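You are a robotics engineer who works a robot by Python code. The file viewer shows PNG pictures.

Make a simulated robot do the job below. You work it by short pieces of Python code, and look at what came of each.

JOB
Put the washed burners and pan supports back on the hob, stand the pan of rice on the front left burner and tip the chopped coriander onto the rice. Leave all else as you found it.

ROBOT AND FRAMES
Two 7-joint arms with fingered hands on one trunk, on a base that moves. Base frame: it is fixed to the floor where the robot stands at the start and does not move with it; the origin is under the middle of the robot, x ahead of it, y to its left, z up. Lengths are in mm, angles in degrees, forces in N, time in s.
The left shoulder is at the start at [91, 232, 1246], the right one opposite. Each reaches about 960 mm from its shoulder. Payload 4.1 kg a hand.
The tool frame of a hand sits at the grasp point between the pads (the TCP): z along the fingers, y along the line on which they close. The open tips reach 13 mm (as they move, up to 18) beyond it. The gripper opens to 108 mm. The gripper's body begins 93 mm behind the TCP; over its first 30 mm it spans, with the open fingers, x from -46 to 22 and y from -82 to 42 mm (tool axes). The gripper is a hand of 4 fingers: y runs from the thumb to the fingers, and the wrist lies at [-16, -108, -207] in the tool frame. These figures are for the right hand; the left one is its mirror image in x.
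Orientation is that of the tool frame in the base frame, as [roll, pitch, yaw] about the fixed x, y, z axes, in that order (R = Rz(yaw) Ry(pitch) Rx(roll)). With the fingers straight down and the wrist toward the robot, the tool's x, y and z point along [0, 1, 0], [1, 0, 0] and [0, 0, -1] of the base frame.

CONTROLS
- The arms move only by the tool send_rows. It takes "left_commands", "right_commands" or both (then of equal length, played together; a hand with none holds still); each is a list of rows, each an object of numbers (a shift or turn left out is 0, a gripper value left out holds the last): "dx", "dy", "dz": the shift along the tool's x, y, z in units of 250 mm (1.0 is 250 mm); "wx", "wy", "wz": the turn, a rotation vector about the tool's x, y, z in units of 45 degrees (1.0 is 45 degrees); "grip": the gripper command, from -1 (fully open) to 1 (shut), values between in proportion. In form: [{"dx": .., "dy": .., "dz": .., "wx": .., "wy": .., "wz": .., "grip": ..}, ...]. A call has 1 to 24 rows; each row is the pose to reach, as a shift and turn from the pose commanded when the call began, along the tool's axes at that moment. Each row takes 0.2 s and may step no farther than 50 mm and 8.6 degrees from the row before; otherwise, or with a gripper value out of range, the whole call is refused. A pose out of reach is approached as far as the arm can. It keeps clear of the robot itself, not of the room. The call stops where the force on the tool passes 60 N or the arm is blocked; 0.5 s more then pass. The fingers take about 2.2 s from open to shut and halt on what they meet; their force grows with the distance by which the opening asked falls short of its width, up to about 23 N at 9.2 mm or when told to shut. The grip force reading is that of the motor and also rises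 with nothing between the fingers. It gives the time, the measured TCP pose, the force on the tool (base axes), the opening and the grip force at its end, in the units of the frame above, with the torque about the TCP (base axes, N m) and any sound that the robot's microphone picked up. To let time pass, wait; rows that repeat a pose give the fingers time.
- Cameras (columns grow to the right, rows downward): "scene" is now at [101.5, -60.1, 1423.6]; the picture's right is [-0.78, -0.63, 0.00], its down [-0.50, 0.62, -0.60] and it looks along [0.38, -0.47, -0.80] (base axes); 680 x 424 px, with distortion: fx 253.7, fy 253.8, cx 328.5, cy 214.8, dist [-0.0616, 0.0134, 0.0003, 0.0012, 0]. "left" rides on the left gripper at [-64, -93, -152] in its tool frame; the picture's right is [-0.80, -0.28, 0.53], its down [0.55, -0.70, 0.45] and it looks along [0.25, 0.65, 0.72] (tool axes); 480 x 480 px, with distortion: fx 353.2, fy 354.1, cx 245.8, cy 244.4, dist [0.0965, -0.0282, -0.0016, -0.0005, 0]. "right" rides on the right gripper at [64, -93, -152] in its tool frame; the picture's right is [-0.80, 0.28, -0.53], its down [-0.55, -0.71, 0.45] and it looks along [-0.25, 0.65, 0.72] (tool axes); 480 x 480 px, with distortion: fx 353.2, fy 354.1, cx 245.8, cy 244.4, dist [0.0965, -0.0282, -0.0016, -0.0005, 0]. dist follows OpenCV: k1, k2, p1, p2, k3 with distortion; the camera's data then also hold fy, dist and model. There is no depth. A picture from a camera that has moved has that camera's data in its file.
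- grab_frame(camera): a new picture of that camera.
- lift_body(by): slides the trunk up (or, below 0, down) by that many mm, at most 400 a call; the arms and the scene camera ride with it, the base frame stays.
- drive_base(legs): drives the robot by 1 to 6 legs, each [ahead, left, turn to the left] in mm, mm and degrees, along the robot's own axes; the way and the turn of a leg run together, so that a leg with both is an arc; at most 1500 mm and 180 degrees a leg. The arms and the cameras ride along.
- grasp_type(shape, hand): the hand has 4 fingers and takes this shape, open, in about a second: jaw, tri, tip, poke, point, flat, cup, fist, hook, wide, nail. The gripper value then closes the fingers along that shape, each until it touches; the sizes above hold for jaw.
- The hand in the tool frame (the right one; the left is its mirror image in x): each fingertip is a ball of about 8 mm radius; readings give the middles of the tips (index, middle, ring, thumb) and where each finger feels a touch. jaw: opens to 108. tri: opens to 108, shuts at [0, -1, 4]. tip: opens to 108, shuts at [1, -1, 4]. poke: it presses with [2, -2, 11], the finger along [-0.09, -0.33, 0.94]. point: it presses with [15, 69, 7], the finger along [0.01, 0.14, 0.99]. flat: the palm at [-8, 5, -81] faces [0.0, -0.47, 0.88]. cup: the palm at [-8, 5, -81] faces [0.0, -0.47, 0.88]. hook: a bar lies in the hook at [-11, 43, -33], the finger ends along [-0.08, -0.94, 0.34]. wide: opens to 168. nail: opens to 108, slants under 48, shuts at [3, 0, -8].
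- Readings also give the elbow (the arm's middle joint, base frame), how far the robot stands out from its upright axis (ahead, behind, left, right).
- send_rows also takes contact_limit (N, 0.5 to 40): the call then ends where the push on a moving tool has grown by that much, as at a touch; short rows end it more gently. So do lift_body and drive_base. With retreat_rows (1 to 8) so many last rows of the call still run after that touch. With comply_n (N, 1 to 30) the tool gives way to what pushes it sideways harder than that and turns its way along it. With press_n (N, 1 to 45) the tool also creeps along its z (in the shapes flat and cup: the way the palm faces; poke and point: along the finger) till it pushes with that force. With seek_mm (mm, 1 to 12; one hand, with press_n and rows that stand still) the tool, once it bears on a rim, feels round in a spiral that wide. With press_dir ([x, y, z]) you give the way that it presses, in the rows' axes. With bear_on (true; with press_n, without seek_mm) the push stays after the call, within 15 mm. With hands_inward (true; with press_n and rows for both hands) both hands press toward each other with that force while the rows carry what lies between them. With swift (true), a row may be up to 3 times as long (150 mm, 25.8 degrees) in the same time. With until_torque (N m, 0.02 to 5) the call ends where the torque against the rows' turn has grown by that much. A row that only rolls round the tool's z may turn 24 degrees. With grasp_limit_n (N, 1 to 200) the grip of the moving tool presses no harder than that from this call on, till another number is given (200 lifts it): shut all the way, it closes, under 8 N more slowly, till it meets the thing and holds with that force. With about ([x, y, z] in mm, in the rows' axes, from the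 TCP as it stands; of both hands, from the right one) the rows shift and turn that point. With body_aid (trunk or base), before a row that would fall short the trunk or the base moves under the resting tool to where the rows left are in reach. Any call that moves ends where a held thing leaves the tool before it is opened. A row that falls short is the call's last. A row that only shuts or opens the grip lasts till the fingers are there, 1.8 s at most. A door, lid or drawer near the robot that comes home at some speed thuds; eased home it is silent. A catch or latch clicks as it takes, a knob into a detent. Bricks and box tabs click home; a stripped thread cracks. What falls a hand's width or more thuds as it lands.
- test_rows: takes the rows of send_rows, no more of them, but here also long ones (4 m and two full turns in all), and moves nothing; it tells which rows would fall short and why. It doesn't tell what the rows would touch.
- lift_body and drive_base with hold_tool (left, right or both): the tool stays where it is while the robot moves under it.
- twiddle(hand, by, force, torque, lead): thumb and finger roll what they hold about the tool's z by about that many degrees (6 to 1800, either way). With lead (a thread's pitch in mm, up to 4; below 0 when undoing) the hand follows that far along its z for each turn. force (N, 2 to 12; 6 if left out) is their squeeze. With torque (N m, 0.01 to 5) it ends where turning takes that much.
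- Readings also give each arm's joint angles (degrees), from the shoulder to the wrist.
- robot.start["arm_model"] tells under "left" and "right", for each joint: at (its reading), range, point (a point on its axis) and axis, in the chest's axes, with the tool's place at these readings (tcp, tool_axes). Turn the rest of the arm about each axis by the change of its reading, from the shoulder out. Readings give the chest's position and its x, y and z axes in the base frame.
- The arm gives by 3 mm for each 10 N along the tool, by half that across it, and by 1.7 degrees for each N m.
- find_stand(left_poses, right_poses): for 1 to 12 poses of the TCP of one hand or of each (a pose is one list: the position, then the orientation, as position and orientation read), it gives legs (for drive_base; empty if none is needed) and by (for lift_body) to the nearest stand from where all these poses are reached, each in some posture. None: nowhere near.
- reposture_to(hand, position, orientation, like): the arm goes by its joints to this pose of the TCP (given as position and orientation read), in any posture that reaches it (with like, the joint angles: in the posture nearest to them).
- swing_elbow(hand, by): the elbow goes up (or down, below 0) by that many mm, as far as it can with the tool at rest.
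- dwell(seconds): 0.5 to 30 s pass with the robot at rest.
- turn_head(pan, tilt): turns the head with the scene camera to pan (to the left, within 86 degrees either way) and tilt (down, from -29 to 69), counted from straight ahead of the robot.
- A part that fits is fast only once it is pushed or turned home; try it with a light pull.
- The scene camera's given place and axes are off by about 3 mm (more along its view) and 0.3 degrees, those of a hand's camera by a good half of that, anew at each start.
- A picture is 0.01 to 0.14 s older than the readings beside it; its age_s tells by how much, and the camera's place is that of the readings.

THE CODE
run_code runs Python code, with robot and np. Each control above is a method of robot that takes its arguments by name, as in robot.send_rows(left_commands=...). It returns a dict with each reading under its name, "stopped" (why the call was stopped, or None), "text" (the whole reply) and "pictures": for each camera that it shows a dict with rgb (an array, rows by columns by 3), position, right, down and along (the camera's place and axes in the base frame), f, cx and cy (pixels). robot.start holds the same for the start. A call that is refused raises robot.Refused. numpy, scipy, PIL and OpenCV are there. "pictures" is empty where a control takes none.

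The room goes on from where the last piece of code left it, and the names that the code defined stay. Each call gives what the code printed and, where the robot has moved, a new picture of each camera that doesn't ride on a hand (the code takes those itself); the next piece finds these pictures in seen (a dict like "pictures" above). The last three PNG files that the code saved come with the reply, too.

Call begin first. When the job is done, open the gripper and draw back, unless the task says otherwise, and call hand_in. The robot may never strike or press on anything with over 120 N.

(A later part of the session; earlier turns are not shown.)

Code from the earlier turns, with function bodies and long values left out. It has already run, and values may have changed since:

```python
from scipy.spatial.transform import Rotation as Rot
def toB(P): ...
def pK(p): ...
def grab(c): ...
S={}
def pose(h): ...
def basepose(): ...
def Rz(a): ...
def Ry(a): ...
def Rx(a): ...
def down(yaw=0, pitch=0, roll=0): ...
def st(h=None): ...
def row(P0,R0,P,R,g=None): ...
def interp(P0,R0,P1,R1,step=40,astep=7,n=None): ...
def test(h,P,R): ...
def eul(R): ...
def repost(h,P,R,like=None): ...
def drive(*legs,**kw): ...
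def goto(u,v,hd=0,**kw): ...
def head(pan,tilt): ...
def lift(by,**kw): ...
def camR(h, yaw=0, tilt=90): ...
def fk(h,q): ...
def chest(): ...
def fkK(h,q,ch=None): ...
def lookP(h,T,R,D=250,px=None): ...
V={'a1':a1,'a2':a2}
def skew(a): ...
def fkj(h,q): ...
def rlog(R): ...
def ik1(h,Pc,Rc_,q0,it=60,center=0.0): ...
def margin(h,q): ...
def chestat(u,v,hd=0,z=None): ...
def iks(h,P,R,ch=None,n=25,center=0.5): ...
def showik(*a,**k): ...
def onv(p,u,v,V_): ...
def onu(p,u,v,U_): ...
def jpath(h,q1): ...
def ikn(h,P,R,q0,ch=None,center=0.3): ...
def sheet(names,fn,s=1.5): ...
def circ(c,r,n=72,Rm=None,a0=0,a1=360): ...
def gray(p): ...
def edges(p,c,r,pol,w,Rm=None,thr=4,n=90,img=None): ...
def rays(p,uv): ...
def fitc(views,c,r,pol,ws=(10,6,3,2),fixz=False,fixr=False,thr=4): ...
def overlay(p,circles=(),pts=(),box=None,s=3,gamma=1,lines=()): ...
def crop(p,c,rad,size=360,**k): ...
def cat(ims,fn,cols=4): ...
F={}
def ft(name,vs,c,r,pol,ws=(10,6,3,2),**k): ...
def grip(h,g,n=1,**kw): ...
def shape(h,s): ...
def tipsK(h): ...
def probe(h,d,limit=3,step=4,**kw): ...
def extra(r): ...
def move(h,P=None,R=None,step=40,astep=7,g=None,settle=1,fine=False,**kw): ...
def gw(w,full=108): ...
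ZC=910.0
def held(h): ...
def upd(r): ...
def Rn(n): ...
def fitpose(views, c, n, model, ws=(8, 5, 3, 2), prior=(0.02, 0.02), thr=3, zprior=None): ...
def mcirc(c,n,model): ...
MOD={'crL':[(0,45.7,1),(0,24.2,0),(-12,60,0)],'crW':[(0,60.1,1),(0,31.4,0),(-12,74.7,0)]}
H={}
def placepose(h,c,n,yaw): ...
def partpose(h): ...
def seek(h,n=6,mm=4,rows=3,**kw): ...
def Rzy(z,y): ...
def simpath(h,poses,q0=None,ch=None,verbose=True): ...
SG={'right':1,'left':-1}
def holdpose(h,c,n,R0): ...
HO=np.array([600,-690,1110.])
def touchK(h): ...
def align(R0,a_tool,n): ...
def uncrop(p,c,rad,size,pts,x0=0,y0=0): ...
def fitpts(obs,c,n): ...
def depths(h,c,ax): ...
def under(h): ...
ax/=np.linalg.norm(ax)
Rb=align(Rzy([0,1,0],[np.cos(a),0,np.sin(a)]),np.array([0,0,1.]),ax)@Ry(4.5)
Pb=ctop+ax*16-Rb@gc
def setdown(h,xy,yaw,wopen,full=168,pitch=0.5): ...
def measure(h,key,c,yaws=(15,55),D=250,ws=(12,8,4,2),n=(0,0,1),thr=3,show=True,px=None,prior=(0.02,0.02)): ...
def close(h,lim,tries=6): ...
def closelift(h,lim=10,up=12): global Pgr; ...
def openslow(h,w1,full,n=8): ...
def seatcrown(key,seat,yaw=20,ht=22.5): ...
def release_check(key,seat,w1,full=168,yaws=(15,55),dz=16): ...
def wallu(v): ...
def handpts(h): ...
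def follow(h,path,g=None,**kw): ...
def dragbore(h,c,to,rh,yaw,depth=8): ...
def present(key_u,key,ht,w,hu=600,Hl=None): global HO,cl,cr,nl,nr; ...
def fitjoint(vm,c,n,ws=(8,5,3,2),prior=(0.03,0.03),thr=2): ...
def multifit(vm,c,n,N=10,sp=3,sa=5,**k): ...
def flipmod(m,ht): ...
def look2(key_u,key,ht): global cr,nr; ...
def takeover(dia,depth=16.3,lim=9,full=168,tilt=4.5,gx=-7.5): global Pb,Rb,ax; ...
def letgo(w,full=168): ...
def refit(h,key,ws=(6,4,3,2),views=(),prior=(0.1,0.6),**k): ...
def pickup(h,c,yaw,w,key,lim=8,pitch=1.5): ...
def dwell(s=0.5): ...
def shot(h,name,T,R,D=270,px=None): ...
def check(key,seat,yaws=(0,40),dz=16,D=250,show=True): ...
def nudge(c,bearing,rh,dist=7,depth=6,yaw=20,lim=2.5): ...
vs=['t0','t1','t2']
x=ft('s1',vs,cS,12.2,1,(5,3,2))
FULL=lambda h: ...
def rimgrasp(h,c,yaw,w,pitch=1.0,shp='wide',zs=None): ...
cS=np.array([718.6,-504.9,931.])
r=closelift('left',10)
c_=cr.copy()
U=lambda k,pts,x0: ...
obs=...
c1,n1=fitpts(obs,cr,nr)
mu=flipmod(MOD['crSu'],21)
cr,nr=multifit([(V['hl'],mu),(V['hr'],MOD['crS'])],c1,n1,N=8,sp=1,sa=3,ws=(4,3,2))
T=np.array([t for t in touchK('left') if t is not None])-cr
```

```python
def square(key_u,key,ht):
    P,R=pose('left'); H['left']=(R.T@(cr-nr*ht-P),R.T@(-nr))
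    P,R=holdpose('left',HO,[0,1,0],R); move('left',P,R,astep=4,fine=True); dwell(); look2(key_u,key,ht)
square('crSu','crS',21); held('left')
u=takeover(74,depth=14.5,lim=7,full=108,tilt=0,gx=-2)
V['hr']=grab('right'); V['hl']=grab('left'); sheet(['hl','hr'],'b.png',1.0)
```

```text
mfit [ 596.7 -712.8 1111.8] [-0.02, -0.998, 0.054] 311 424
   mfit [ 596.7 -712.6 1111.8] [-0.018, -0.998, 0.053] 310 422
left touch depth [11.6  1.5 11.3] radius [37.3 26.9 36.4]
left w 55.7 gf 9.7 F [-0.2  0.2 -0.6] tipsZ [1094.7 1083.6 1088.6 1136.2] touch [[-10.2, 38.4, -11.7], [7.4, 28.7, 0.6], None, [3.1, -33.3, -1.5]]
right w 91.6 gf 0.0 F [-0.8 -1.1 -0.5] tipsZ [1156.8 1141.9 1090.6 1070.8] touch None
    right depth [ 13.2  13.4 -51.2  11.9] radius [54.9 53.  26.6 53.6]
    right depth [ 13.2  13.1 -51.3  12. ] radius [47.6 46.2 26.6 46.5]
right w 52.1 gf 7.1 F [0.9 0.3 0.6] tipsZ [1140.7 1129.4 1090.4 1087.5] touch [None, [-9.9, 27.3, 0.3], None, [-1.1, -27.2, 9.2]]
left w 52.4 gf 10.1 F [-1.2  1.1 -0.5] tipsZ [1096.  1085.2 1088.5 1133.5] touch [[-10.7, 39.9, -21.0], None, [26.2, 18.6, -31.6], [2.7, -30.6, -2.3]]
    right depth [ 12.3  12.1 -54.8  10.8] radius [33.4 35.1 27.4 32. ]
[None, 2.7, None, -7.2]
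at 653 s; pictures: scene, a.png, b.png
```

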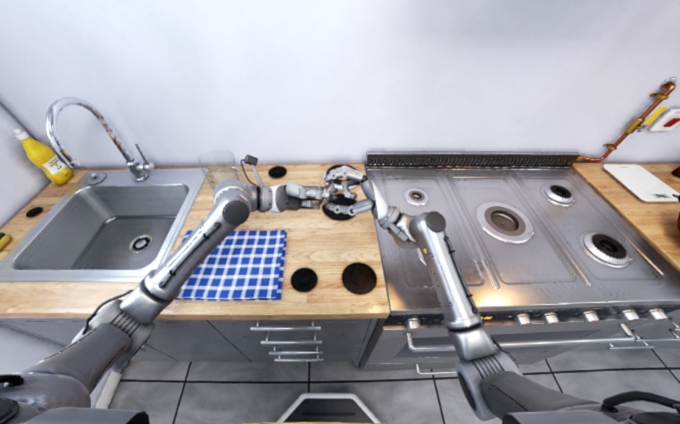

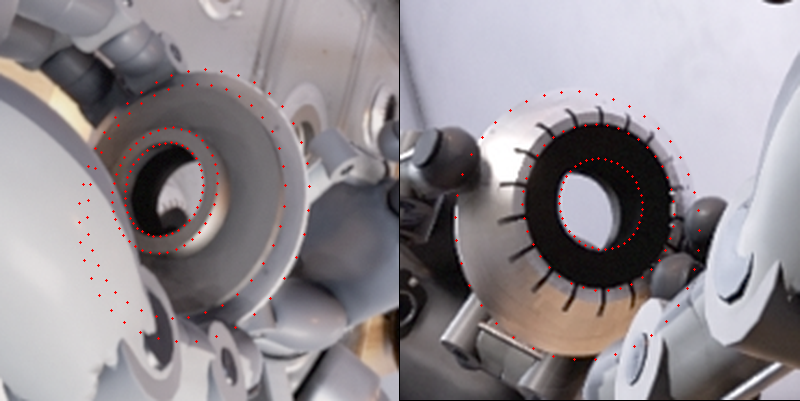

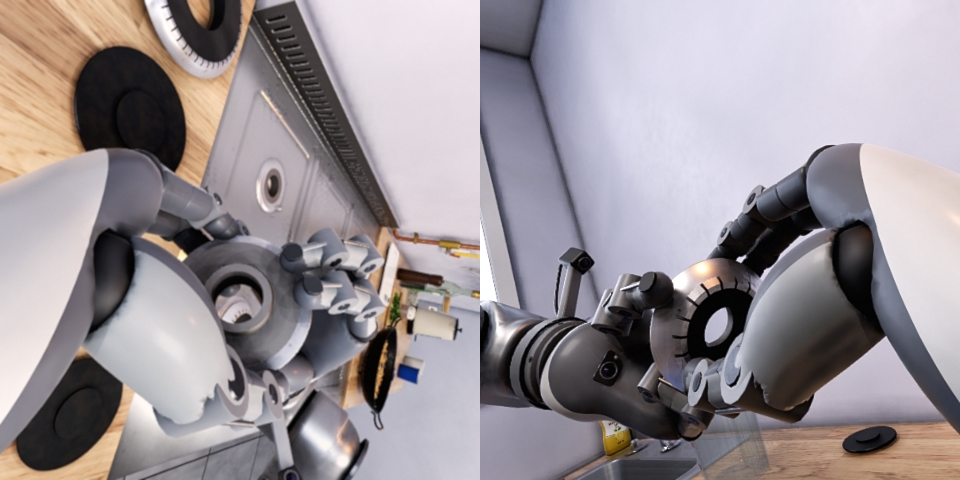

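```python
openslow('right',66,108,5); held('left')
openslow('right',100,108,6); held('left')
move('right',pose('right')[0]+[0,-75,0],step=10,contact_limit=3); dwell(); held('left')
V['hr']=grab('right'); V['hl']=grab('left')
Pl,Rl=pose('left'); best=[]
cc=Pl+Rl@np.array([0,4,-12.])
print(np.array(S['left_fingertips']))
cat([crop(V['hl'],cc,65,500,gamma=0.7),crop(V['hr'],cc,65,500,gamma=0.7)],'a.png')
```

```text
left w 45.6 gf 10.1 F [ 0.1 -0.4  0. ] tipsZ [1098.9 1089.1 1088.5 1133.6] touch [[-12.7, 36.0, -20.9], None, None, [2.8, -31.9, -1.2]]
left w 45.5 gf 9.7 F [-0.2  0.1 -1.4] tipsZ [1098.6 1089.1 1088.5 1132.9] touch [[-11.9, 36.9, -20.7], None, None, [3.2, -30.8, -1.3]]
left w 45.9 gf 10.2 F [ 0.1 -0.   0. ] tipsZ [1098.5 1089.  1088.5 1133. ] touch [[-12.6, 36.6, -21.7], None, None, [2.6, -30.9, -0.9]]
[[-12.2  33.3   3.8]
 [ 10.4  23.4   2.6]
 [ 26.6  -4.1 -71. ]
 [  3.2 -33.    2. ]]
at 663 s; pictures: scene, a.png
```

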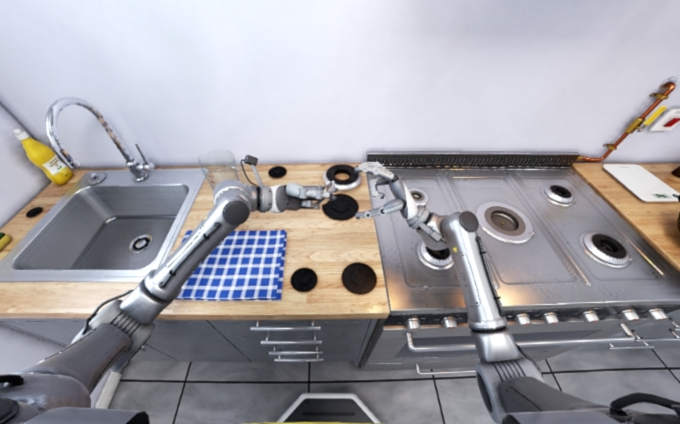

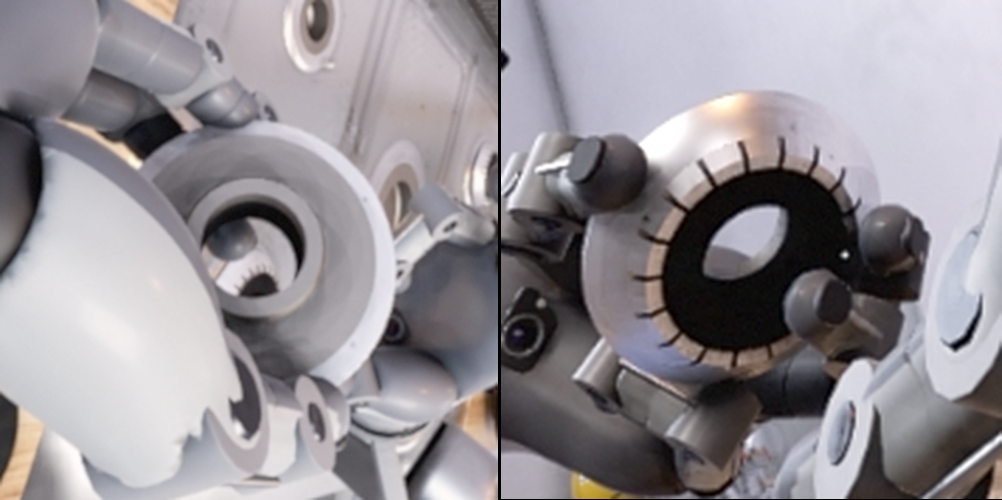

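```python
U=lambda k,pts,x0:uncrop(V[k],cc,65,500,pts,x0)
obs=[(V['hl'],U('hl',[(203,245),(215,215),(250,200),(285,210),(303,245),(295,280),(265,298),(230,296)],0),-21,12.4),
(V['hl'],U('hl',[(187,230),(205,195),(250,178),(300,192),(323,240),(312,290),(270,317),(228,315)],0),-21,16.6),
(V['hl'],U('hl',[(145,165),(200,130),(260,120),(330,143),(380,200),(394,270),(370,350),(330,385)],0),-10.7,37.1),
(V['hr'],U('hr',[(663,290),(670,245),(705,197),(760,171),(810,175),(843,205),(680,332),(720,350),(770,345)],501),0,22.6),
(V['hr'],U('hr',[(584,270),(595,335),(650,135),(700,103),(765,90),(830,115),(870,165),(660,380)],501),-10.7,37.1)]
c1,n1=fitpts(obs,cc,[0,-0.8,-0.5])
cr,nr=multifit([(V['hl'],mu),(V['hr'],MOD['crS'])],c1,n1,N=6,sp=0.7,sa=2,ws=(3,2))
T=np.array([t for t in touchK('left') if t is not None])-cr; print('left touch depth',T@-nr,'radius',np.linalg.norm(T-np.outer(T@nr,nr),axis=1)); depths('left',cr,-nr)
cat([crop(V['hl'],cr,60,400,circles=mcirc(cr,nr,mu),gamma=0.7),crop(V['hr'],cr,60,400,circles=mcirc(cr,nr,MOD['crS']),gamma=0.7)],'a.png')
print('axis in left tool',np.round(Rl.T@nr,2).tolist(),Rl.T@(cr-Pl))
```

```text
pts fit [ 595.  -702.7 1105.7] [-0.186, -0.853, -0.488] 0.7
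   mfit [ 595.4 -702.  1106.5] [-0.17, -0.865, -0.472] 263 374
   mfit [ 594.5 -702.5 1105.8] [-0.216, -0.849, -0.482] 251 371
left touch depth [7.7 8.5] radius [37.8 34.9]
    left depth [-12.3 -17.5  46.3   6.6] radius [31.5 13.6 51.9 38. ]
axis in left tool [0.43, 0.36, 0.83] [ 2.6  4.6 -6.3]
at 663 s; pictures: a.png
```

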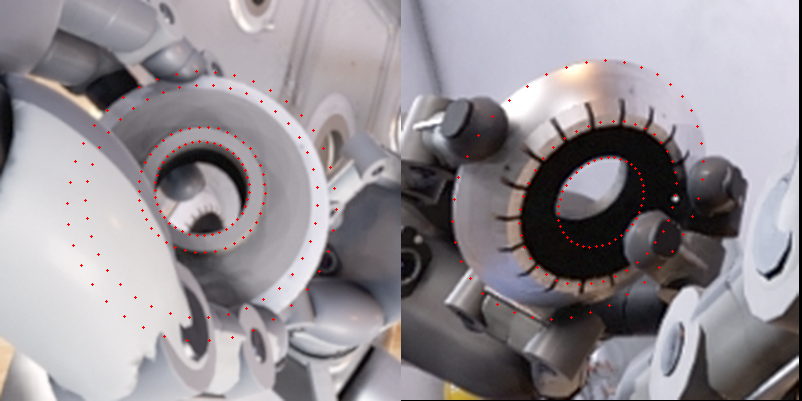

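```python
square('crSu','crS',21); held('left'); st('left')
def bear(X):
    d=np.atleast_2d(X)-cr; return np.degrees(np.arctan2(d[:,2],d[:,0])).round()
Pl,Rl=pose('left')
print('tips',bear(tipsK('left')),'touch',bear([t for t in touchK('left') if t is not None]),'ring link',bear([Pl+Rl@[27,35,-33],Pl+Rl@[27,5,-40]]))
```

```text
mfit [ 598.2 -714.3 1110.4] [-0.068, -0.998, -0.01] 281 387
   mfit [ 598.2 -714.3 1110.8] [-0.068, -0.998, 0.007] 273 374
left touch depth [11.6 12.9  8.7] radius [37.5 38.  34.3]
left w 45.7 gf 9.8 F [ 0.8  0.5 -0.9] tipsZ [1107.6 1099.6 1062.4 1133.8] touch [[-11.9, 36.0, -21.8], None, [24.2, 14.1, -36.0], [3.1, -31.0, -0.9]]
left P [ 596.7 -714.7 1116.4] z [0.01, -0.83, 0.56] y [0.75, -0.36, -0.55] F [ 0.8  0.5 -0.9] w 45.7 gf 9.8 q [14, 19, -23, 111, 86, -32, 89] elb [197, -358, 991]
tips [  -5.  -48. -116.  141.] touch [ -30. -101.  142.] ring link [ -82. -114.]
at 667 s; pictures: scene, a.png
```

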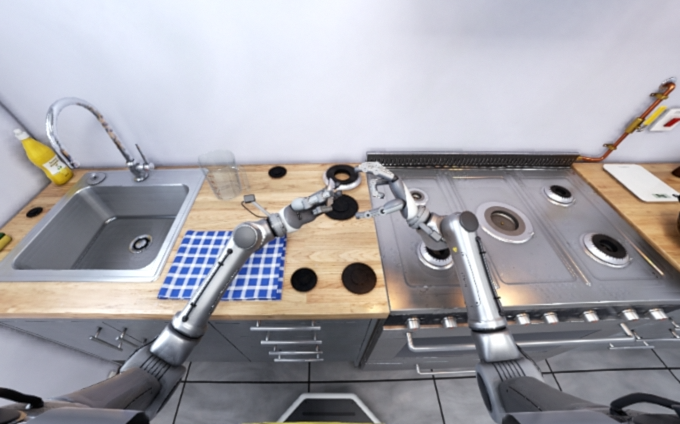

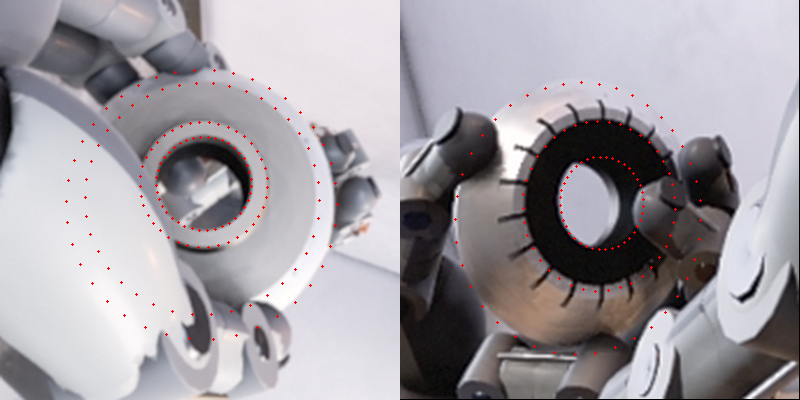

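```python
def takeover(dia,depth=19,lim=9,tilt=4.5,gx=-7.5,ang=45,gy=-1.0):
    global ax,Rb,Pb
    full=FULL('right'); a=np.radians(ang)
    ax=-nr; Rb=align(Rzy([0,1,0],[np.cos(a),0,np.sin(a)]),np.array([0,0,1.]),ax)@Ry(tilt); gc=np.array([gx,gy,3.0]); Pb=cr+ax*depth-Rb@gc
    move('right',Pb-ax*40,Rb,step=15,fine=True,contact_limit=3)
    r=move('right',Pb,Rb,step=5,contact_limit=2,fine=True); dwell(); held('right'); depths('right',cr,ax)
    if S['right_touch'] is not None or r['stopped']: return False
    grip('right',gw(dia+3,full),1); depths('right',cr,ax)
    close('right',lim); held('right'); held('left'); depths('right',cr,ax); u=under('right'); print(u)
    return u
grip('right',gw(94),2)
u=takeover(74,depth=19,lim=6,tilt=0,gx=-2,ang=29)
V['hr']=grab('right'); V['hl']=grab('left'); sheet(['hl','hr'],'b.png',1.0)
```

```text
STOPPED: stopped in row 2 (right hand): the force on the tool changed by as much as was asked (hand on the other arm); 
right w 95.8 gf 0.1 F [ 1.1 -1.1  0.2] tipsZ [1147.  1130.3 1084.2 1080.7] touch [None, None, [-28.5, 5.6, -32.3], None]
    right depth [ 18.2  19.6 -44.   17.9] radius [57.1 56.6 26.8 52.5]
at 675 s; pictures: scene, b.png
```

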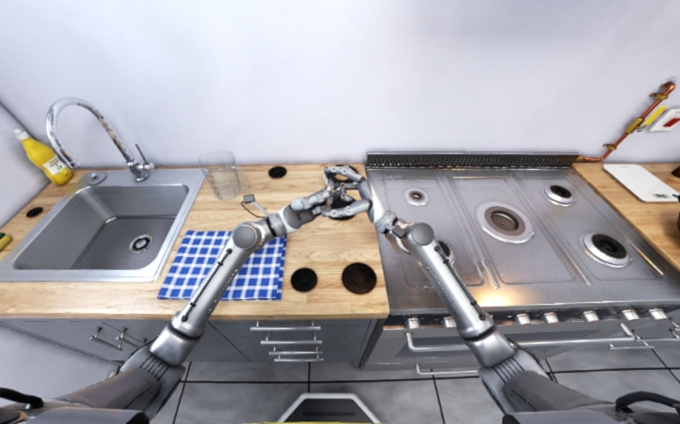

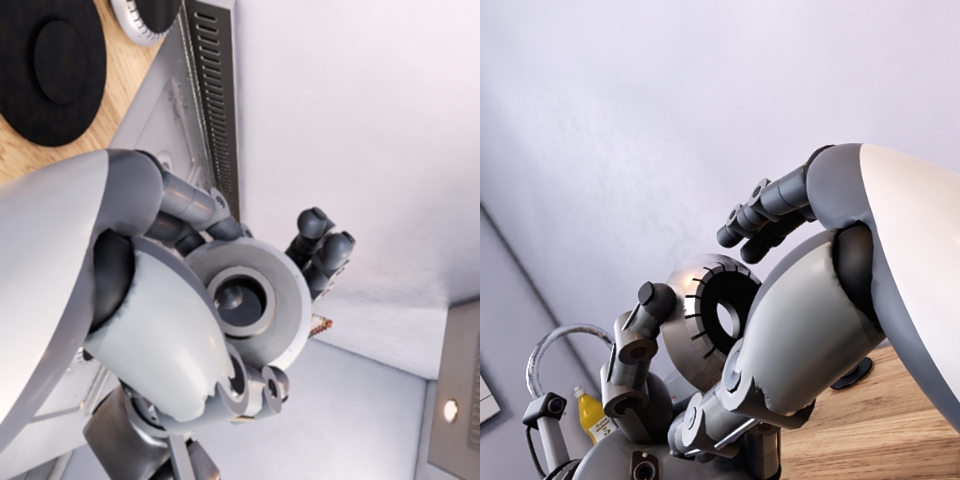

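```python
grip('right',gw(78),1); depths('right',cr,ax); held('right')
close('right',6); held('right'); held('left'); depths('right',cr,ax); print(under('right'))
V['hr']=grab('right'); V['hl']=grab('left'); sheet(['hl','hr'],'b.png',1.0)
```

```text
right depth [ 19.8  18.8 -44.9  18.7] radius [48.1 48.2 26.7 46.9]
right w 79.9 gf 0.1 F [-1.  -1.8  0.7] tipsZ [1141.9 1126.4 1084.3 1084.7] touch [None, None, [-29.3, 5.8, -33.0], None]
right w 60.5 gf 6.5 F [-0.4  1.  -0.2] tipsZ [1135.4 1118.9 1083.6 1084.8] touch [[7.8, 33.1, -7.7], [-9.8, 30.9, -2.4], None, [-5.2, -37.9, -2.3]]
left w 45.8 gf 10.0 F [ 1.  -1.6 -0.7] tipsZ [1108.7 1099.6 1063.2 1135.3] touch [[-12.6, 35.3, -22.3], None, [23.7, 13.2, -37.4], [3.7, -30.6, -0.6]]
    right depth [ 20.2  21.  -49.5  19.9] radius [35.6 34.8 27.4 43.3]
[11.2, 6.8, None, 5.6]
at 678 s; pictures: scene, b.png
```

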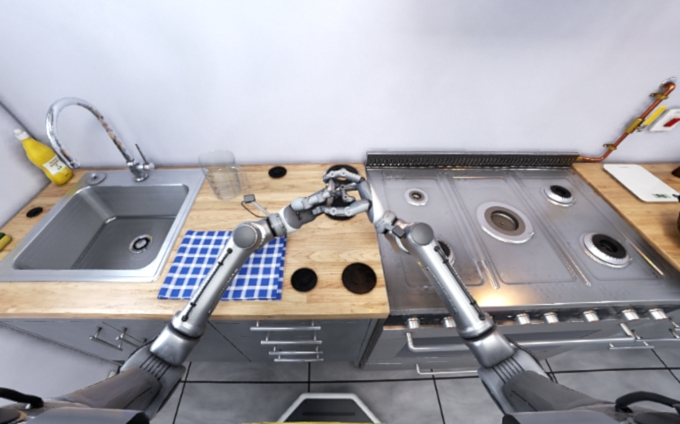

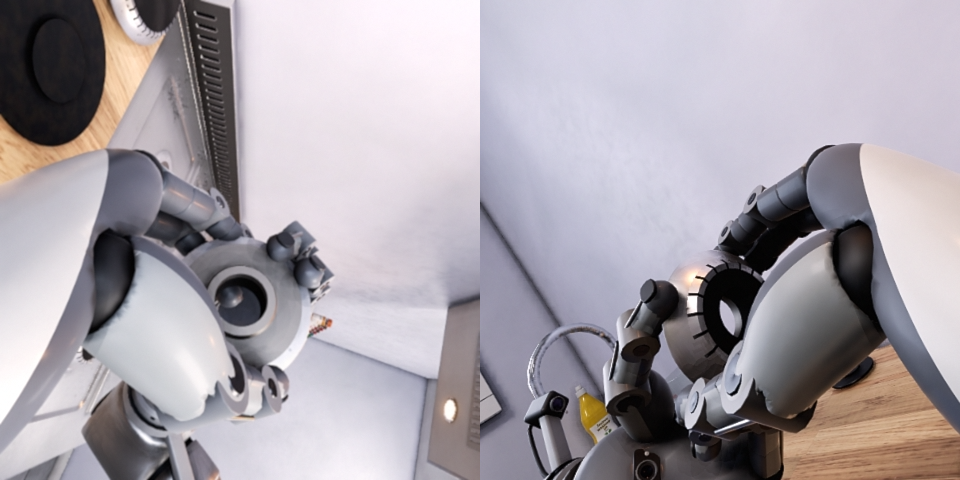

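```python
openslow('left',70,108,6); held('left'); held('right'); print(under('right'))
grip('left',-1,3); held('left'); held('right'); print(under('right')); depths('left',cr,ax)
V['hr']=grab('right'); V['hl']=grab('left'); sheet(['hl','hr'],'b.png',1.0)
```

```text
left w 71.1 gf 0.1 F [-4.6  8.6 -1.4] tipsZ [1095.6 1086.9 1068.2 1136.9] touch [[-11.8, 43.0, 6.5], [12.2, 42.1, 12.6], None, None]
right w 28.7 gf 5.4 F [ 5.1 -8.1  1.7] tipsZ [1128.1 1113.  1087.5 1097.3] touch [None, [-11.6, 38.0, -21.0], [-30.0, 5.5, -37.0], [-3.9, -29.6, -19.6]]
[None, 25.8, -34.4, 21.0]
left w 104.3 gf 0.1 F [-1.5  0.2 -2. ] tipsZ [1084.8 1074.3 1066.7 1144.6] touch [None, None, [24.8, 15.5, -33.1], None]
right w 2.5 gf 6.2 F [ 2.2 -0.9  2.6] tipsZ [1123.3 1107.5 1087.2 1110.4] touch [None, [-12.0, 28.7, -24.4], [-23.6, 16.7, -35.4], [-7.6, -21.8, -34.9]]
[None, 28.6, -36.3, 36.9]
    left depth [-12.2 -21.2  44.1  19. ] radius [57.6 54.  54.2 62.6]
at 684 s; pictures: scene, b.png
```

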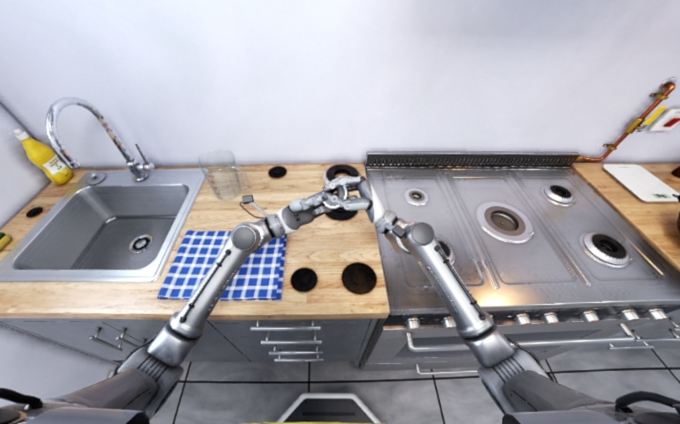

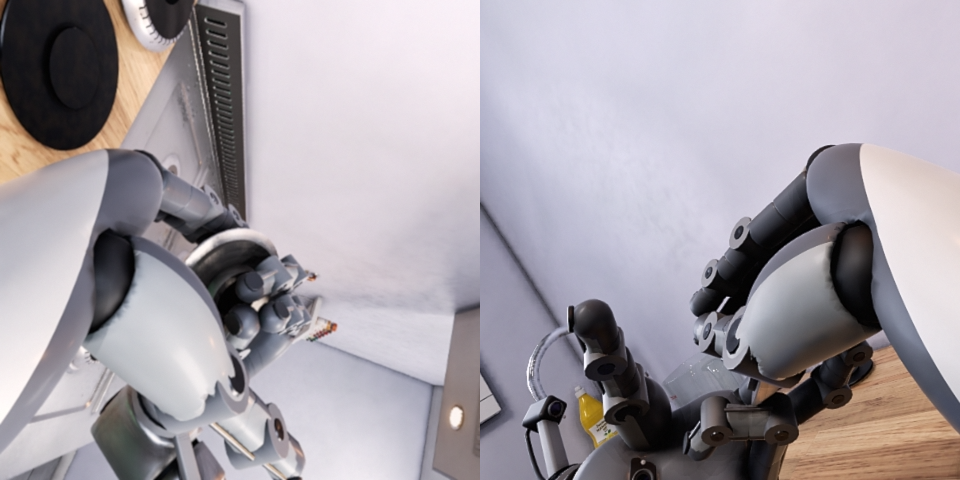

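```python
Pr,Rr=pose('right'); cc=Pr+Rr@np.array([-25,0,-25.])
V['s']=grab('scene')
print(np.array(S['right_fingertips']),touchK('right'),touchK('left')); print(np.round(Rr,2).tolist(),Pr)
cat([crop(V['hl'],cc,70,560,gamma=0.7),crop(V['s'],cc,110,560,gamma=0.8),crop(V['hr'],cc,80,560,gamma=0.6)],'a.png')
```

```text
[[  9.5   3.2   2.7]
 [ -9.6   5.1   4.2]
 [-26.9  -4.8 -71.7]
 [  1.2  -8.4   2. ]] [None, array([ 629.7, -724.4, 1116.7]), array([ 624.1, -735. , 1100.7]), array([ 582.8, -731.7, 1096. ])] [None, None, array([ 590.4, -697.3, 1070.6]), None]
[[-0.49, 0.87, 0.07], [0.03, -0.06, 1.0], [0.87, 0.49, 0.01]] [ 600.5 -698.  1113.4]
at 684 s; pictures: a.png
```

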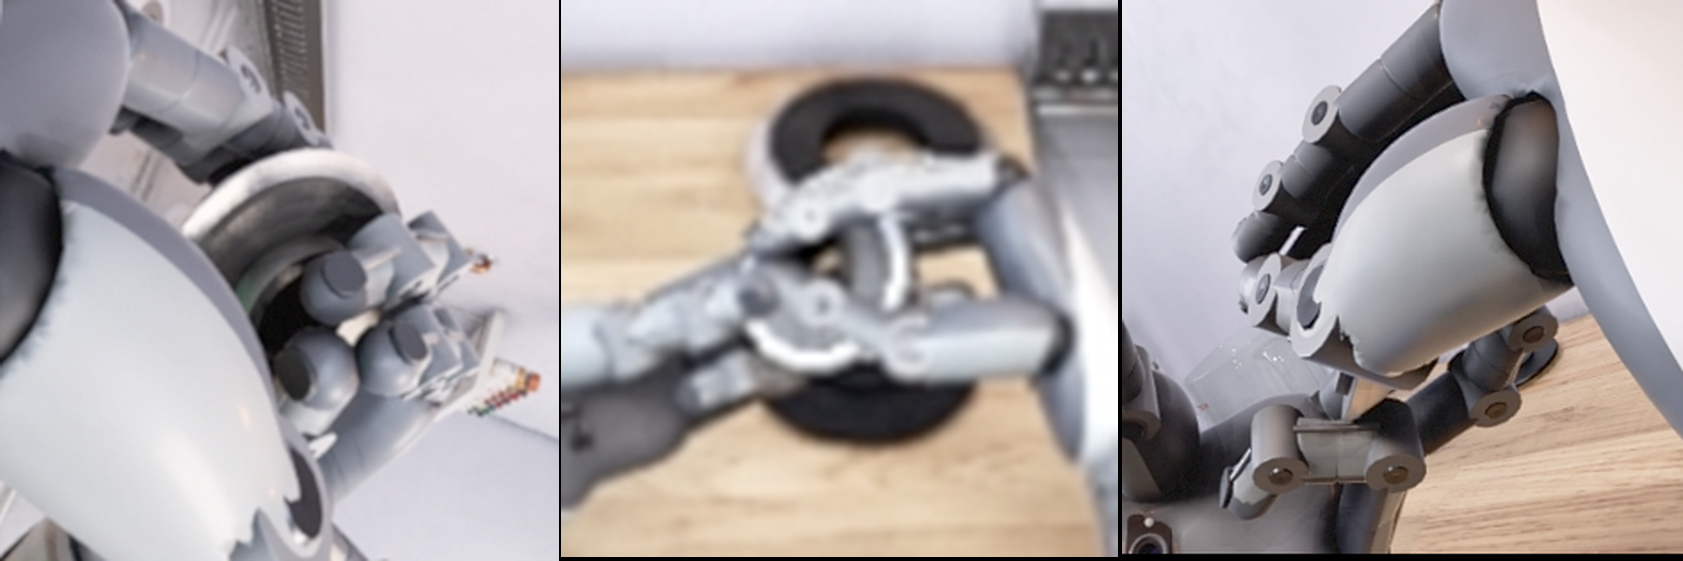

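```python
obs=[(V['hl'],uncrop(V['hl'],cc,70,560,[(183,228),(215,190),(270,158),(330,148),(380,175),(398,208)]),-10.7,37.1),
(V['hl'],uncrop(V['hl'],cc,70,560,[(245,290),(270,258),(315,238)]),-21,16.6),
(V['s'],uncrop(V['s'],cc,110,560,[(748,325),(775,355),(820,368),(860,358),(905,295),(908,260),(895,220)],561),-10.7,37.1)]
for n0 in ([0,-0.7,-0.7],[0.3,-0.5,-0.8],[-0.3,-0.5,-0.8]):
    c1,n1=fitpts(obs,[605,-718,1080],n0)
    for h in ['left','right']:
        T=np.array([t for t in touchK(h) if t is not None])-c1; print(h,'touch depth',T@-n1,'radius',np.linalg.norm(T-np.outer(T@n1,n1),axis=1))
Pl,Rl=pose('left'); print('rim centre in left tool',Rl.T@(c1-n1*10.7-Pl),np.round(Rl.T@n1,2).tolist()); print(np.array(S['left_fingertips']))
cat([crop(V['hl'],cc,70,480,circles=mcirc(c1,n1,mu),gamma=0.7),crop(V['s'],cc,110,480,circles=mcirc(c1,n1,mu),gamma=0.8),crop(V['hr'],cc,80,480,circles=mcirc(c1,n1,MOD['crS']),gamma=0.6)],'a.png')
```

```text
pts fit [ 610.8 -721.7 1086.4] [0.304, -0.561, -0.77] 1.54
left touch depth [7.7] radius [34.6]
right touch depth [16.1 -0.5 10.3] radius [32.1 23.7 29.4]
   pts fit [ 610.8 -721.7 1086.4] [0.304, -0.561, -0.77] 1.54
left touch depth [7.7] radius [34.6]
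right touch depth [16.1 -0.5 10.3] radius [32.1 23.7 29.4]
   pts fit [ 610.8 -721.7 1086.4] [0.304, -0.561, -0.77] 1.54
left touch depth [7.7] radius [34.6]
right touch depth [16.1 -0.5 10.3] radius [32.1 23.7 29.4]
rim centre in left tool [ 6.5 21.  -4. ] [0.5, 0.86, 0.05]
[[ -9.3  62.2   3.3]
 [  8.5  62.3   3.9]
 [ 28.3  -7.9 -60.5]
 [  6.7 -60.7   2.3]]
at 684 s; pictures: a.png
```

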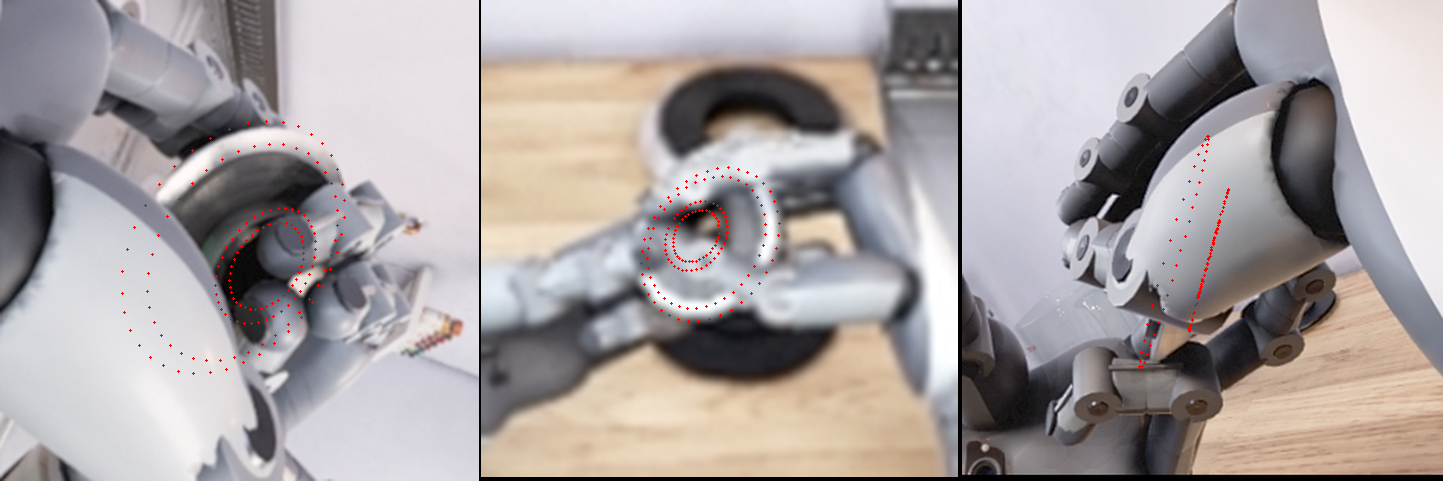

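```python
def follow2(pl,pr,gl=None,gr=None,**kw):
    r=None
    for i in range(0,len(pl),24):
        L=pose('left');Rr_=pose('right')
        r=upd(robot.send_rows(left_commands=[row(*L,P,R,gl) for P,R in pl[i:i+24]],right_commands=[row(*Rr_,P,R,gr) for P,R in pr[i:i+24]],**kw)); extra(r)
        if r['stopped']: break
    return r
def rigid(about,rotvec,shift,n,hands=('left','right')):
    out=[]
    for h in hands:
        P0,R0=pose(h); path=[]
        for k in range(1,n+1):
            s=k/n; s=s*s*(3-2*s)*0.6+0.4*s
            Q=Rot.from_rotvec(np.array(rotvec)*s,degrees=True).as_matrix(); path.append((about+Q@(P0-about)+np.array(shift)*s,Q@R0))
        out.append(path)
    return out
cC=c1-n1*10.7
pl,pr=rigid(cC,[0,45,0],[0,0,-70],23)
for h,p in(('left',pl),('right',pr)):
    A=handpts(h); print(h,[round(float((P+A@R.T)[:,2].min())) for P,R in p[::4]+p[-1:]])
    P0,R0=pose(h); print(robot.test_rows(**{h+'_commands':[row(P0,R0,P,R) for P,R in p]})['text'][:150])
openslow('left',80,108,6); held('left'); held('right')
```

```text
left [1001, 994, 986, 979, 973, 963, 959]
every row is in reach
left fingertips at the last pose, as now bent (base frame): [[845.0, -476.0, 993.0], [832.0, -489.0, 994.0], [758.0, -441.0, 103
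right [993, 993, 994, 998, 1003, 988, 984]
every row is in reach
right fingertips at the last pose, as now bent (base frame): [[820.0, -443.0, 1049.0], [817.0, -443.0, 1032.0], [825.0, -521.0, 
left w 78.0 gf 0.0 F [ 0.2  1.4 -4.5] tipsZ [1092.3 1080.7 1067.2 1137.5] touch [[-8.4, 42.7, 3.3], [4.7, 48.6, 12.1], [26.2, 10.5, -34.3], None]
right w 0.0 gf 5.9 F [ 0.5 -1.7  3.8] tipsZ [1122.4 1104.9 1088.2 1110.8] touch [None, [-14.4, 22.0, -21.7], [-27.1, 15.5, -37.7], [-6.7, -20.8, -33.9]]
at 690 s; pictures: scene
```

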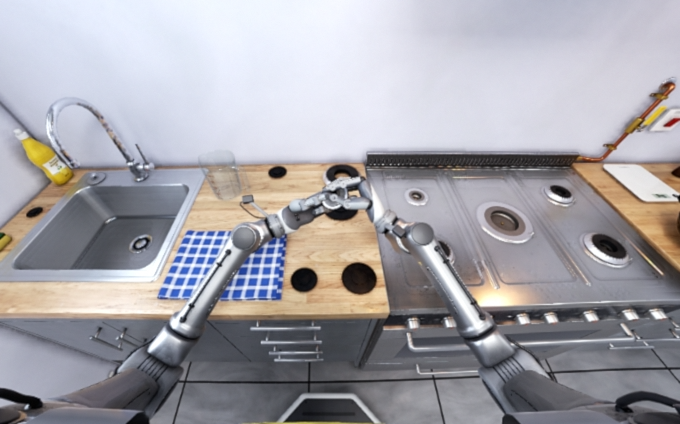

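```python
pl,pr=rigid(cC,[0,45,0],[0,0,-70],23)
follow2(pl+[pl[-1]],pr+[pr[-1]]); held('left'); held('right'); st()
for h in('left','right'):
    P,R=pose(h); print(h,'lowest',(P+handpts(h)@R.T)[:,2].min())
V['hl']=grab('left'); V['hr']=grab('right'); V['s']=grab('scene'); cc=cC+[0,0,-70]
cat([crop(V['hl'],cc,70,480,gamma=0.7),crop(V['s'],cc,110,480,gamma=0.8),crop(V['hr'],cc,80,480,gamma=0.6)],'a.png')
```

```text
left w 77.7 gf 0.2 F [-4.4  2.5 -9.1] tipsZ [1003.2 1004.1 1031.7 1091. ] touch [[-9.1, 42.4, 3.1], [4.6, 47.4, 12.5], [25.6, 8.0, -33.9], None]
right w 0.0 gf 6.6 F [ 3.8 -2.5  8.3] tipsZ [1053.3 1034.9 1024.8 1048. ] touch [None, [-14.0, 19.8, -20.5], [-28.9, 12.7, -39.1], [-6.3, -21.9, -33.1]]
left P [ 612.9 -711.1 1045.7] z [0.4, -0.84, 0.37] y [0.13, -0.35, -0.93] F [-4.4  2.5 -9.1] w 77.7 gf 0.2 q [14, 16, -23, 112, 62, -51, 146] elb [192, -375, 987]
right P [ 616.8 -697.9 1045.2] z [0.05, 1.0, -0.06] y [0.96, -0.06, -0.26] F [ 3.8 -2.5  8.3] w 0.0 gf 6.6 q [12, 12, -20, 111, 48, -43, 73] elb [181, -1005, 977]
base [  -2.4 -700.     0. ] chest z 1340.9 out [657.0, 289.0, 400.0, 373.0] t 694.9
left lowest 968.6060720056536
right lowest 987.0088775468945
at 695 s; pictures: scene, a.png
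```

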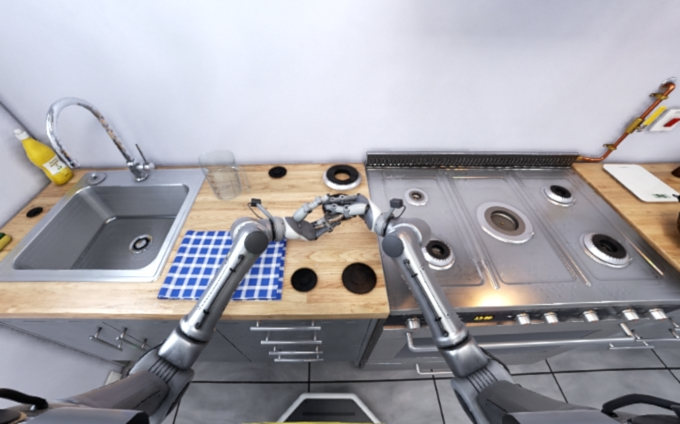

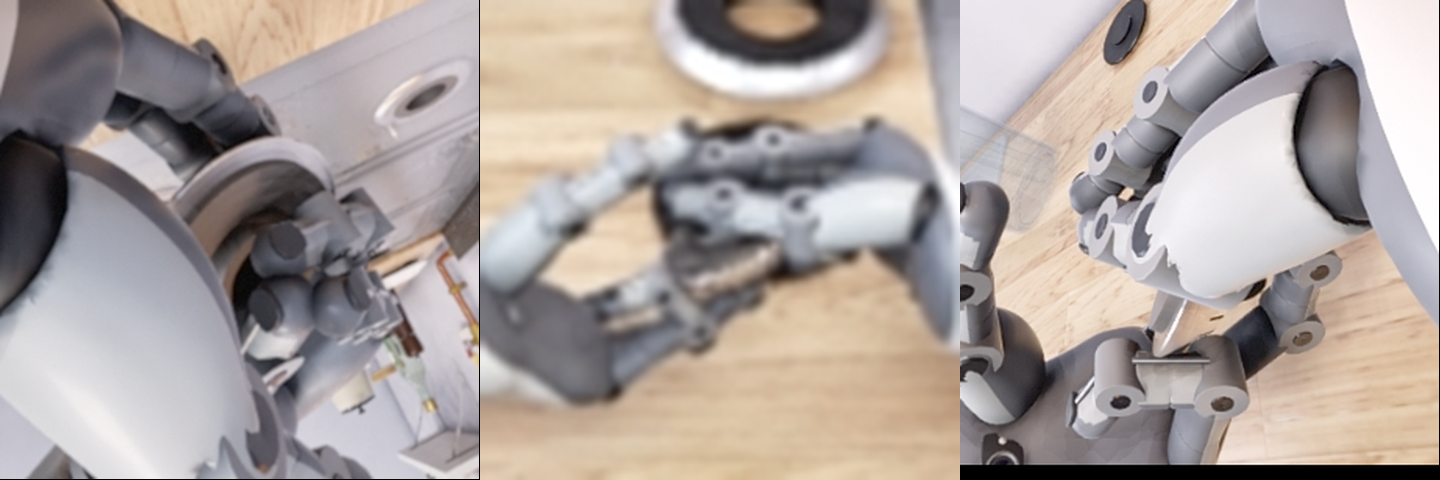

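```python
pl,pr=rigid(cC,[0,0,0],[0,0,-48],10)
follow2(pl+[pl[-1]],pr+[pr[-1]]); held('left'); held('right')
for h in('left','right'):
    P,R=pose(h); print(h,'lowest',(P+handpts(h)@R.T)[:,2].min())
openslow('right',50,108,10); held('left'); held('right')
V['hl']=grab('left'); V['hr']=grab('right'); V['s']=grab('scene'); cc=cC+[0,0,-118]
cat([crop(V['hl'],cc,70,480,gamma=0.7),crop(V['s'],cc,110,480,gamma=0.8),crop(V['hr'],cc,80,480,gamma=0.6)],'a.png')
```

```text
left w 78.9 gf 0.1 F [-3.5  3.5 -9.7] tipsZ [ 954.7  955.7  983.1 1042.5] touch [[-7.9, 43.0, 5.4], [5.2, 47.4, 12.1], [24.6, 8.1, -33.7], None]
right w 0.0 gf 5.8 F [ 4.1 -3.6  9. ] tipsZ [1005.4  987.   976.9 1000.1] touch [None, [-13.4, 19.8, -21.8], [-30.3, 11.9, -38.5], [-7.2, -21.0, -33.5]]
left lowest 919.7986809478523
right lowest 939.2199133219797
left w 78.9 gf 0.1 F [ -0.5   4.7 -10.4] tipsZ [ 954.8  954.8  983.7 1042.8] touch [[-5.5, 50.6, 11.4], [6.8, 46.4, 9.7], None, None]
right w 47.8 gf 0.0 F [ 0.1 -5.5  9.3] tipsZ [ 996.6  979.1  975.2 1001.1] touch [None, None, [-37.7, 19.6, -34.9], None]
at 702 s; pictures: scene, a.png
```

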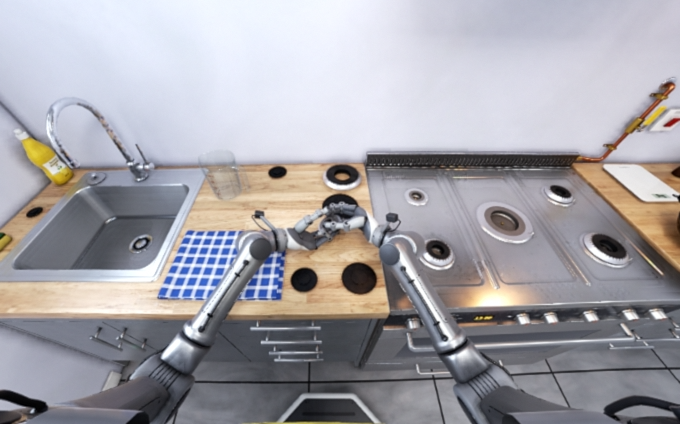

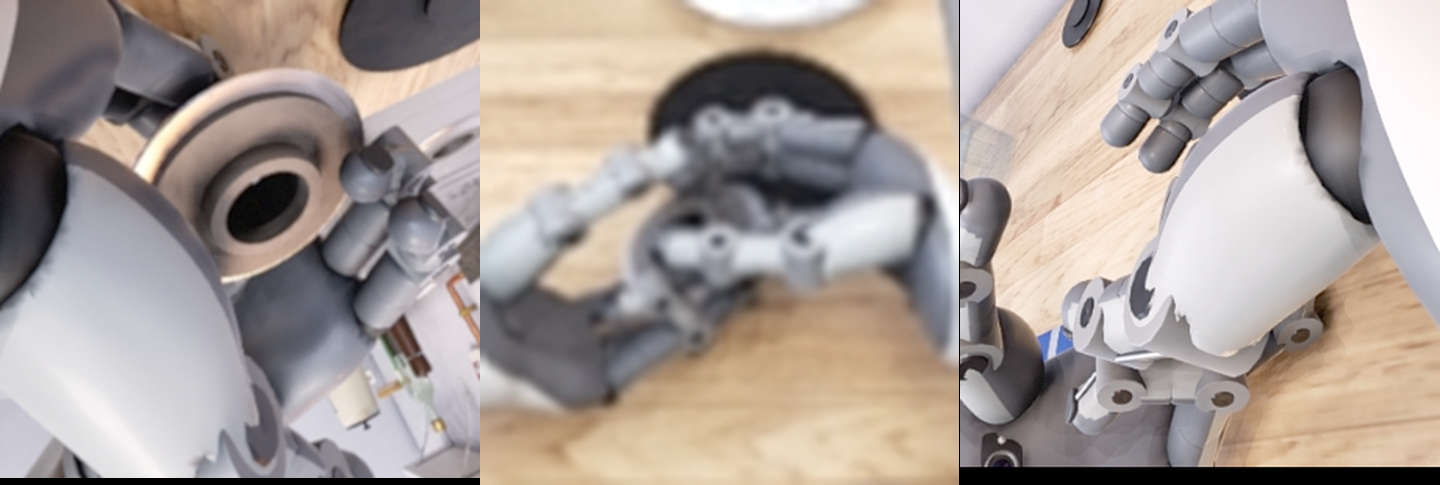

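```python
grip('right',gw(90),2)
move('right',pose('right')[0]+[0,-6,5],step=2); held('left'); held('right')
move('right',pose('right')[0]+[0,-70,8],step=5); held('left'); held('right')
dwell(); V['hl']=grab('left'); V['hr']=grab('right')
obs=[(V['hl'],uncrop(V['hl'],cc,70,480,[(137,168),(175,115),(230,80),(290,68),(340,85),(360,125),(340,205),(290,258),(235,280)]),-10.7,37.1),
(V['hl'],uncrop(V['hl'],cc,70,480,[(226,222),(240,190),(280,171),(305,185),(295,220),(255,243)]),-21,12.4)]
c1,n1=fitpts(obs,cc+[10,10,0],[0.1,-0.3,-0.9])
cr,nr=multifit([(V['hl'],mu)],c1,n1,N=6,sp=1,sa=3,ws=(6,4,2))
Pl,Rl=pose('left'); print('top in left tool',Rl.T@(cr-Pl),np.round(Rl.T@nr,2).tolist()); print(np.array(S['left_fingertips']))
cat([crop(V['hl'],cr,70,480,circles=mcirc(cr,nr,mu),gamma=0.7),crop(V['hr'],cr,80,480,circles=mcirc(cr,nr,mu),gamma=0.6)],'a.png')
```

```text
off by [ 0.4  3.9 -3.5] 1.2
left w 77.0 gf 0.0 F [-2.9 -1.  -5.6] tipsZ [ 958.7  958.5  986.2 1045.6] touch [[-5.5, 48.8, 11.1], [5.7, 45.5, 10.8], None, None]
right w 88.4 gf 0.1 F [ 1.7 -1.1  5.1] tipsZ [ 993.7  975.7  979.5 1007.4] touch [None, None, [-38.2, 16.8, -34.7], None]
left w 78.9 gf 0.0 F [ 0.   0.4 -0.5] tipsZ [ 956.8  958.2  985.5 1045.3] touch None
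right w 88.4 gf 0.1 F [ 0.   0.1 -1.2] tipsZ [1001.8  983.9  986.  1016.1] touch None
   pts fit [ 615.5 -713.9  955.1] [-0.091, -0.442, -0.892] 0.38
   mfit [ 616.4 -710.1  957.9] [-0.028, -0.272, -0.962] 129 210
   mfit [ 615.7 -701.8  957.6] [-0.018, -0.361, -0.932] 116 151
top in left tool [ -5.4  38.2 -18.2] [0.11, 0.98, -0.16]
[[ -9.   48.5   4. ]
 [  9.2  47.5   3.8]
 [ 26.8  -7.7 -58.6]
 [  5.5 -47.8   2.2]]
at 709 s; pictures: scene, a.png
```

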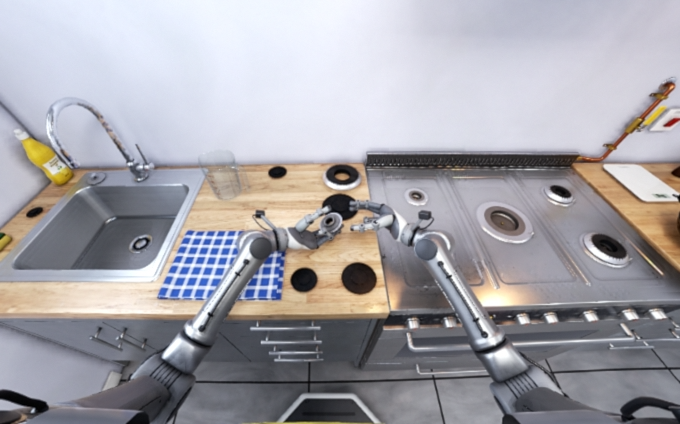

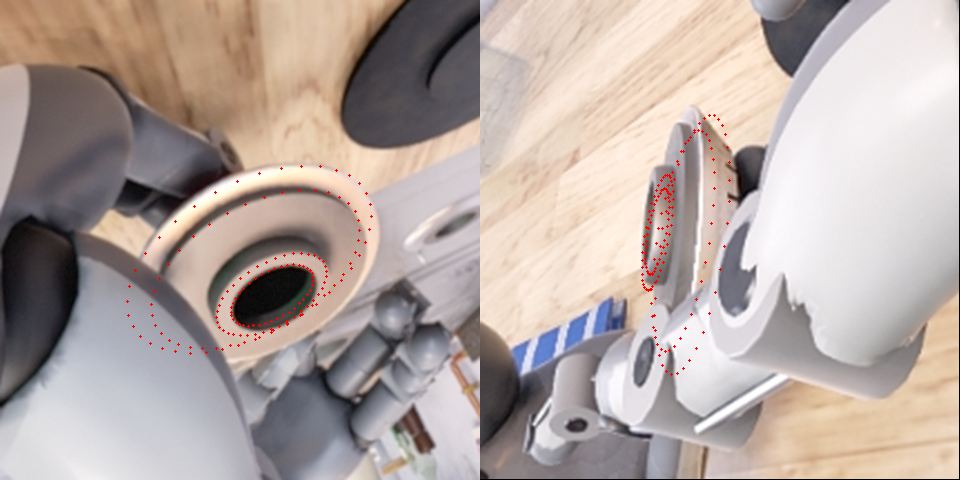

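```python
move('right',pose('right')[0]+[0,-60,70]); move('right',[590,-950,1100],down(25))
Pl,Rl=pose('left'); ft_=tipsK('left')[:2].mean(0); print(ft_)
axr=np.cross([0,0,1.],Rl[:,2]); axr/=np.linalg.norm(axr)
(pl,)=rigid(ft_,axr*30,[-25,40,-14],12,hands=('left',))
A=handpts('left'); print([round(float((P+A@R.T)[:,2].min())) for P,R in pl])
follow('left',pl+[pl[-1]]); held('left'); st('left')
V['hl']=grab('left'); V['s']=grab('scene'); cc=tipsK('left')[:2].mean(0)
cat([crop(V['hl'],cc,80,400,gamma=0.7),crop(V['s'],cc,110,400,gamma=0.8)],'a.png')
```

```text
[ 622.3 -734.9  958.3]
[924, 926, 928, 929, 929, 930, 930, 931, 932, 932, 933, 933]
left w 79.3 gf 0.1 F [ 0.8 -0.1 -1.1] tipsZ [ 946.3  946.8 1009.9 1041.3] touch None
left P [ 599.  -696.5  994. ] z [0.43, -0.89, -0.12] y [-0.09, 0.09, -0.99] F [ 0.8 -0.1 -1.1] w 79.3 gf 0.1 q [18, 16, -26, 115, 44, -79, 162] elb [222, -383, 998]
at 717 s; pictures: scene, a.png
```

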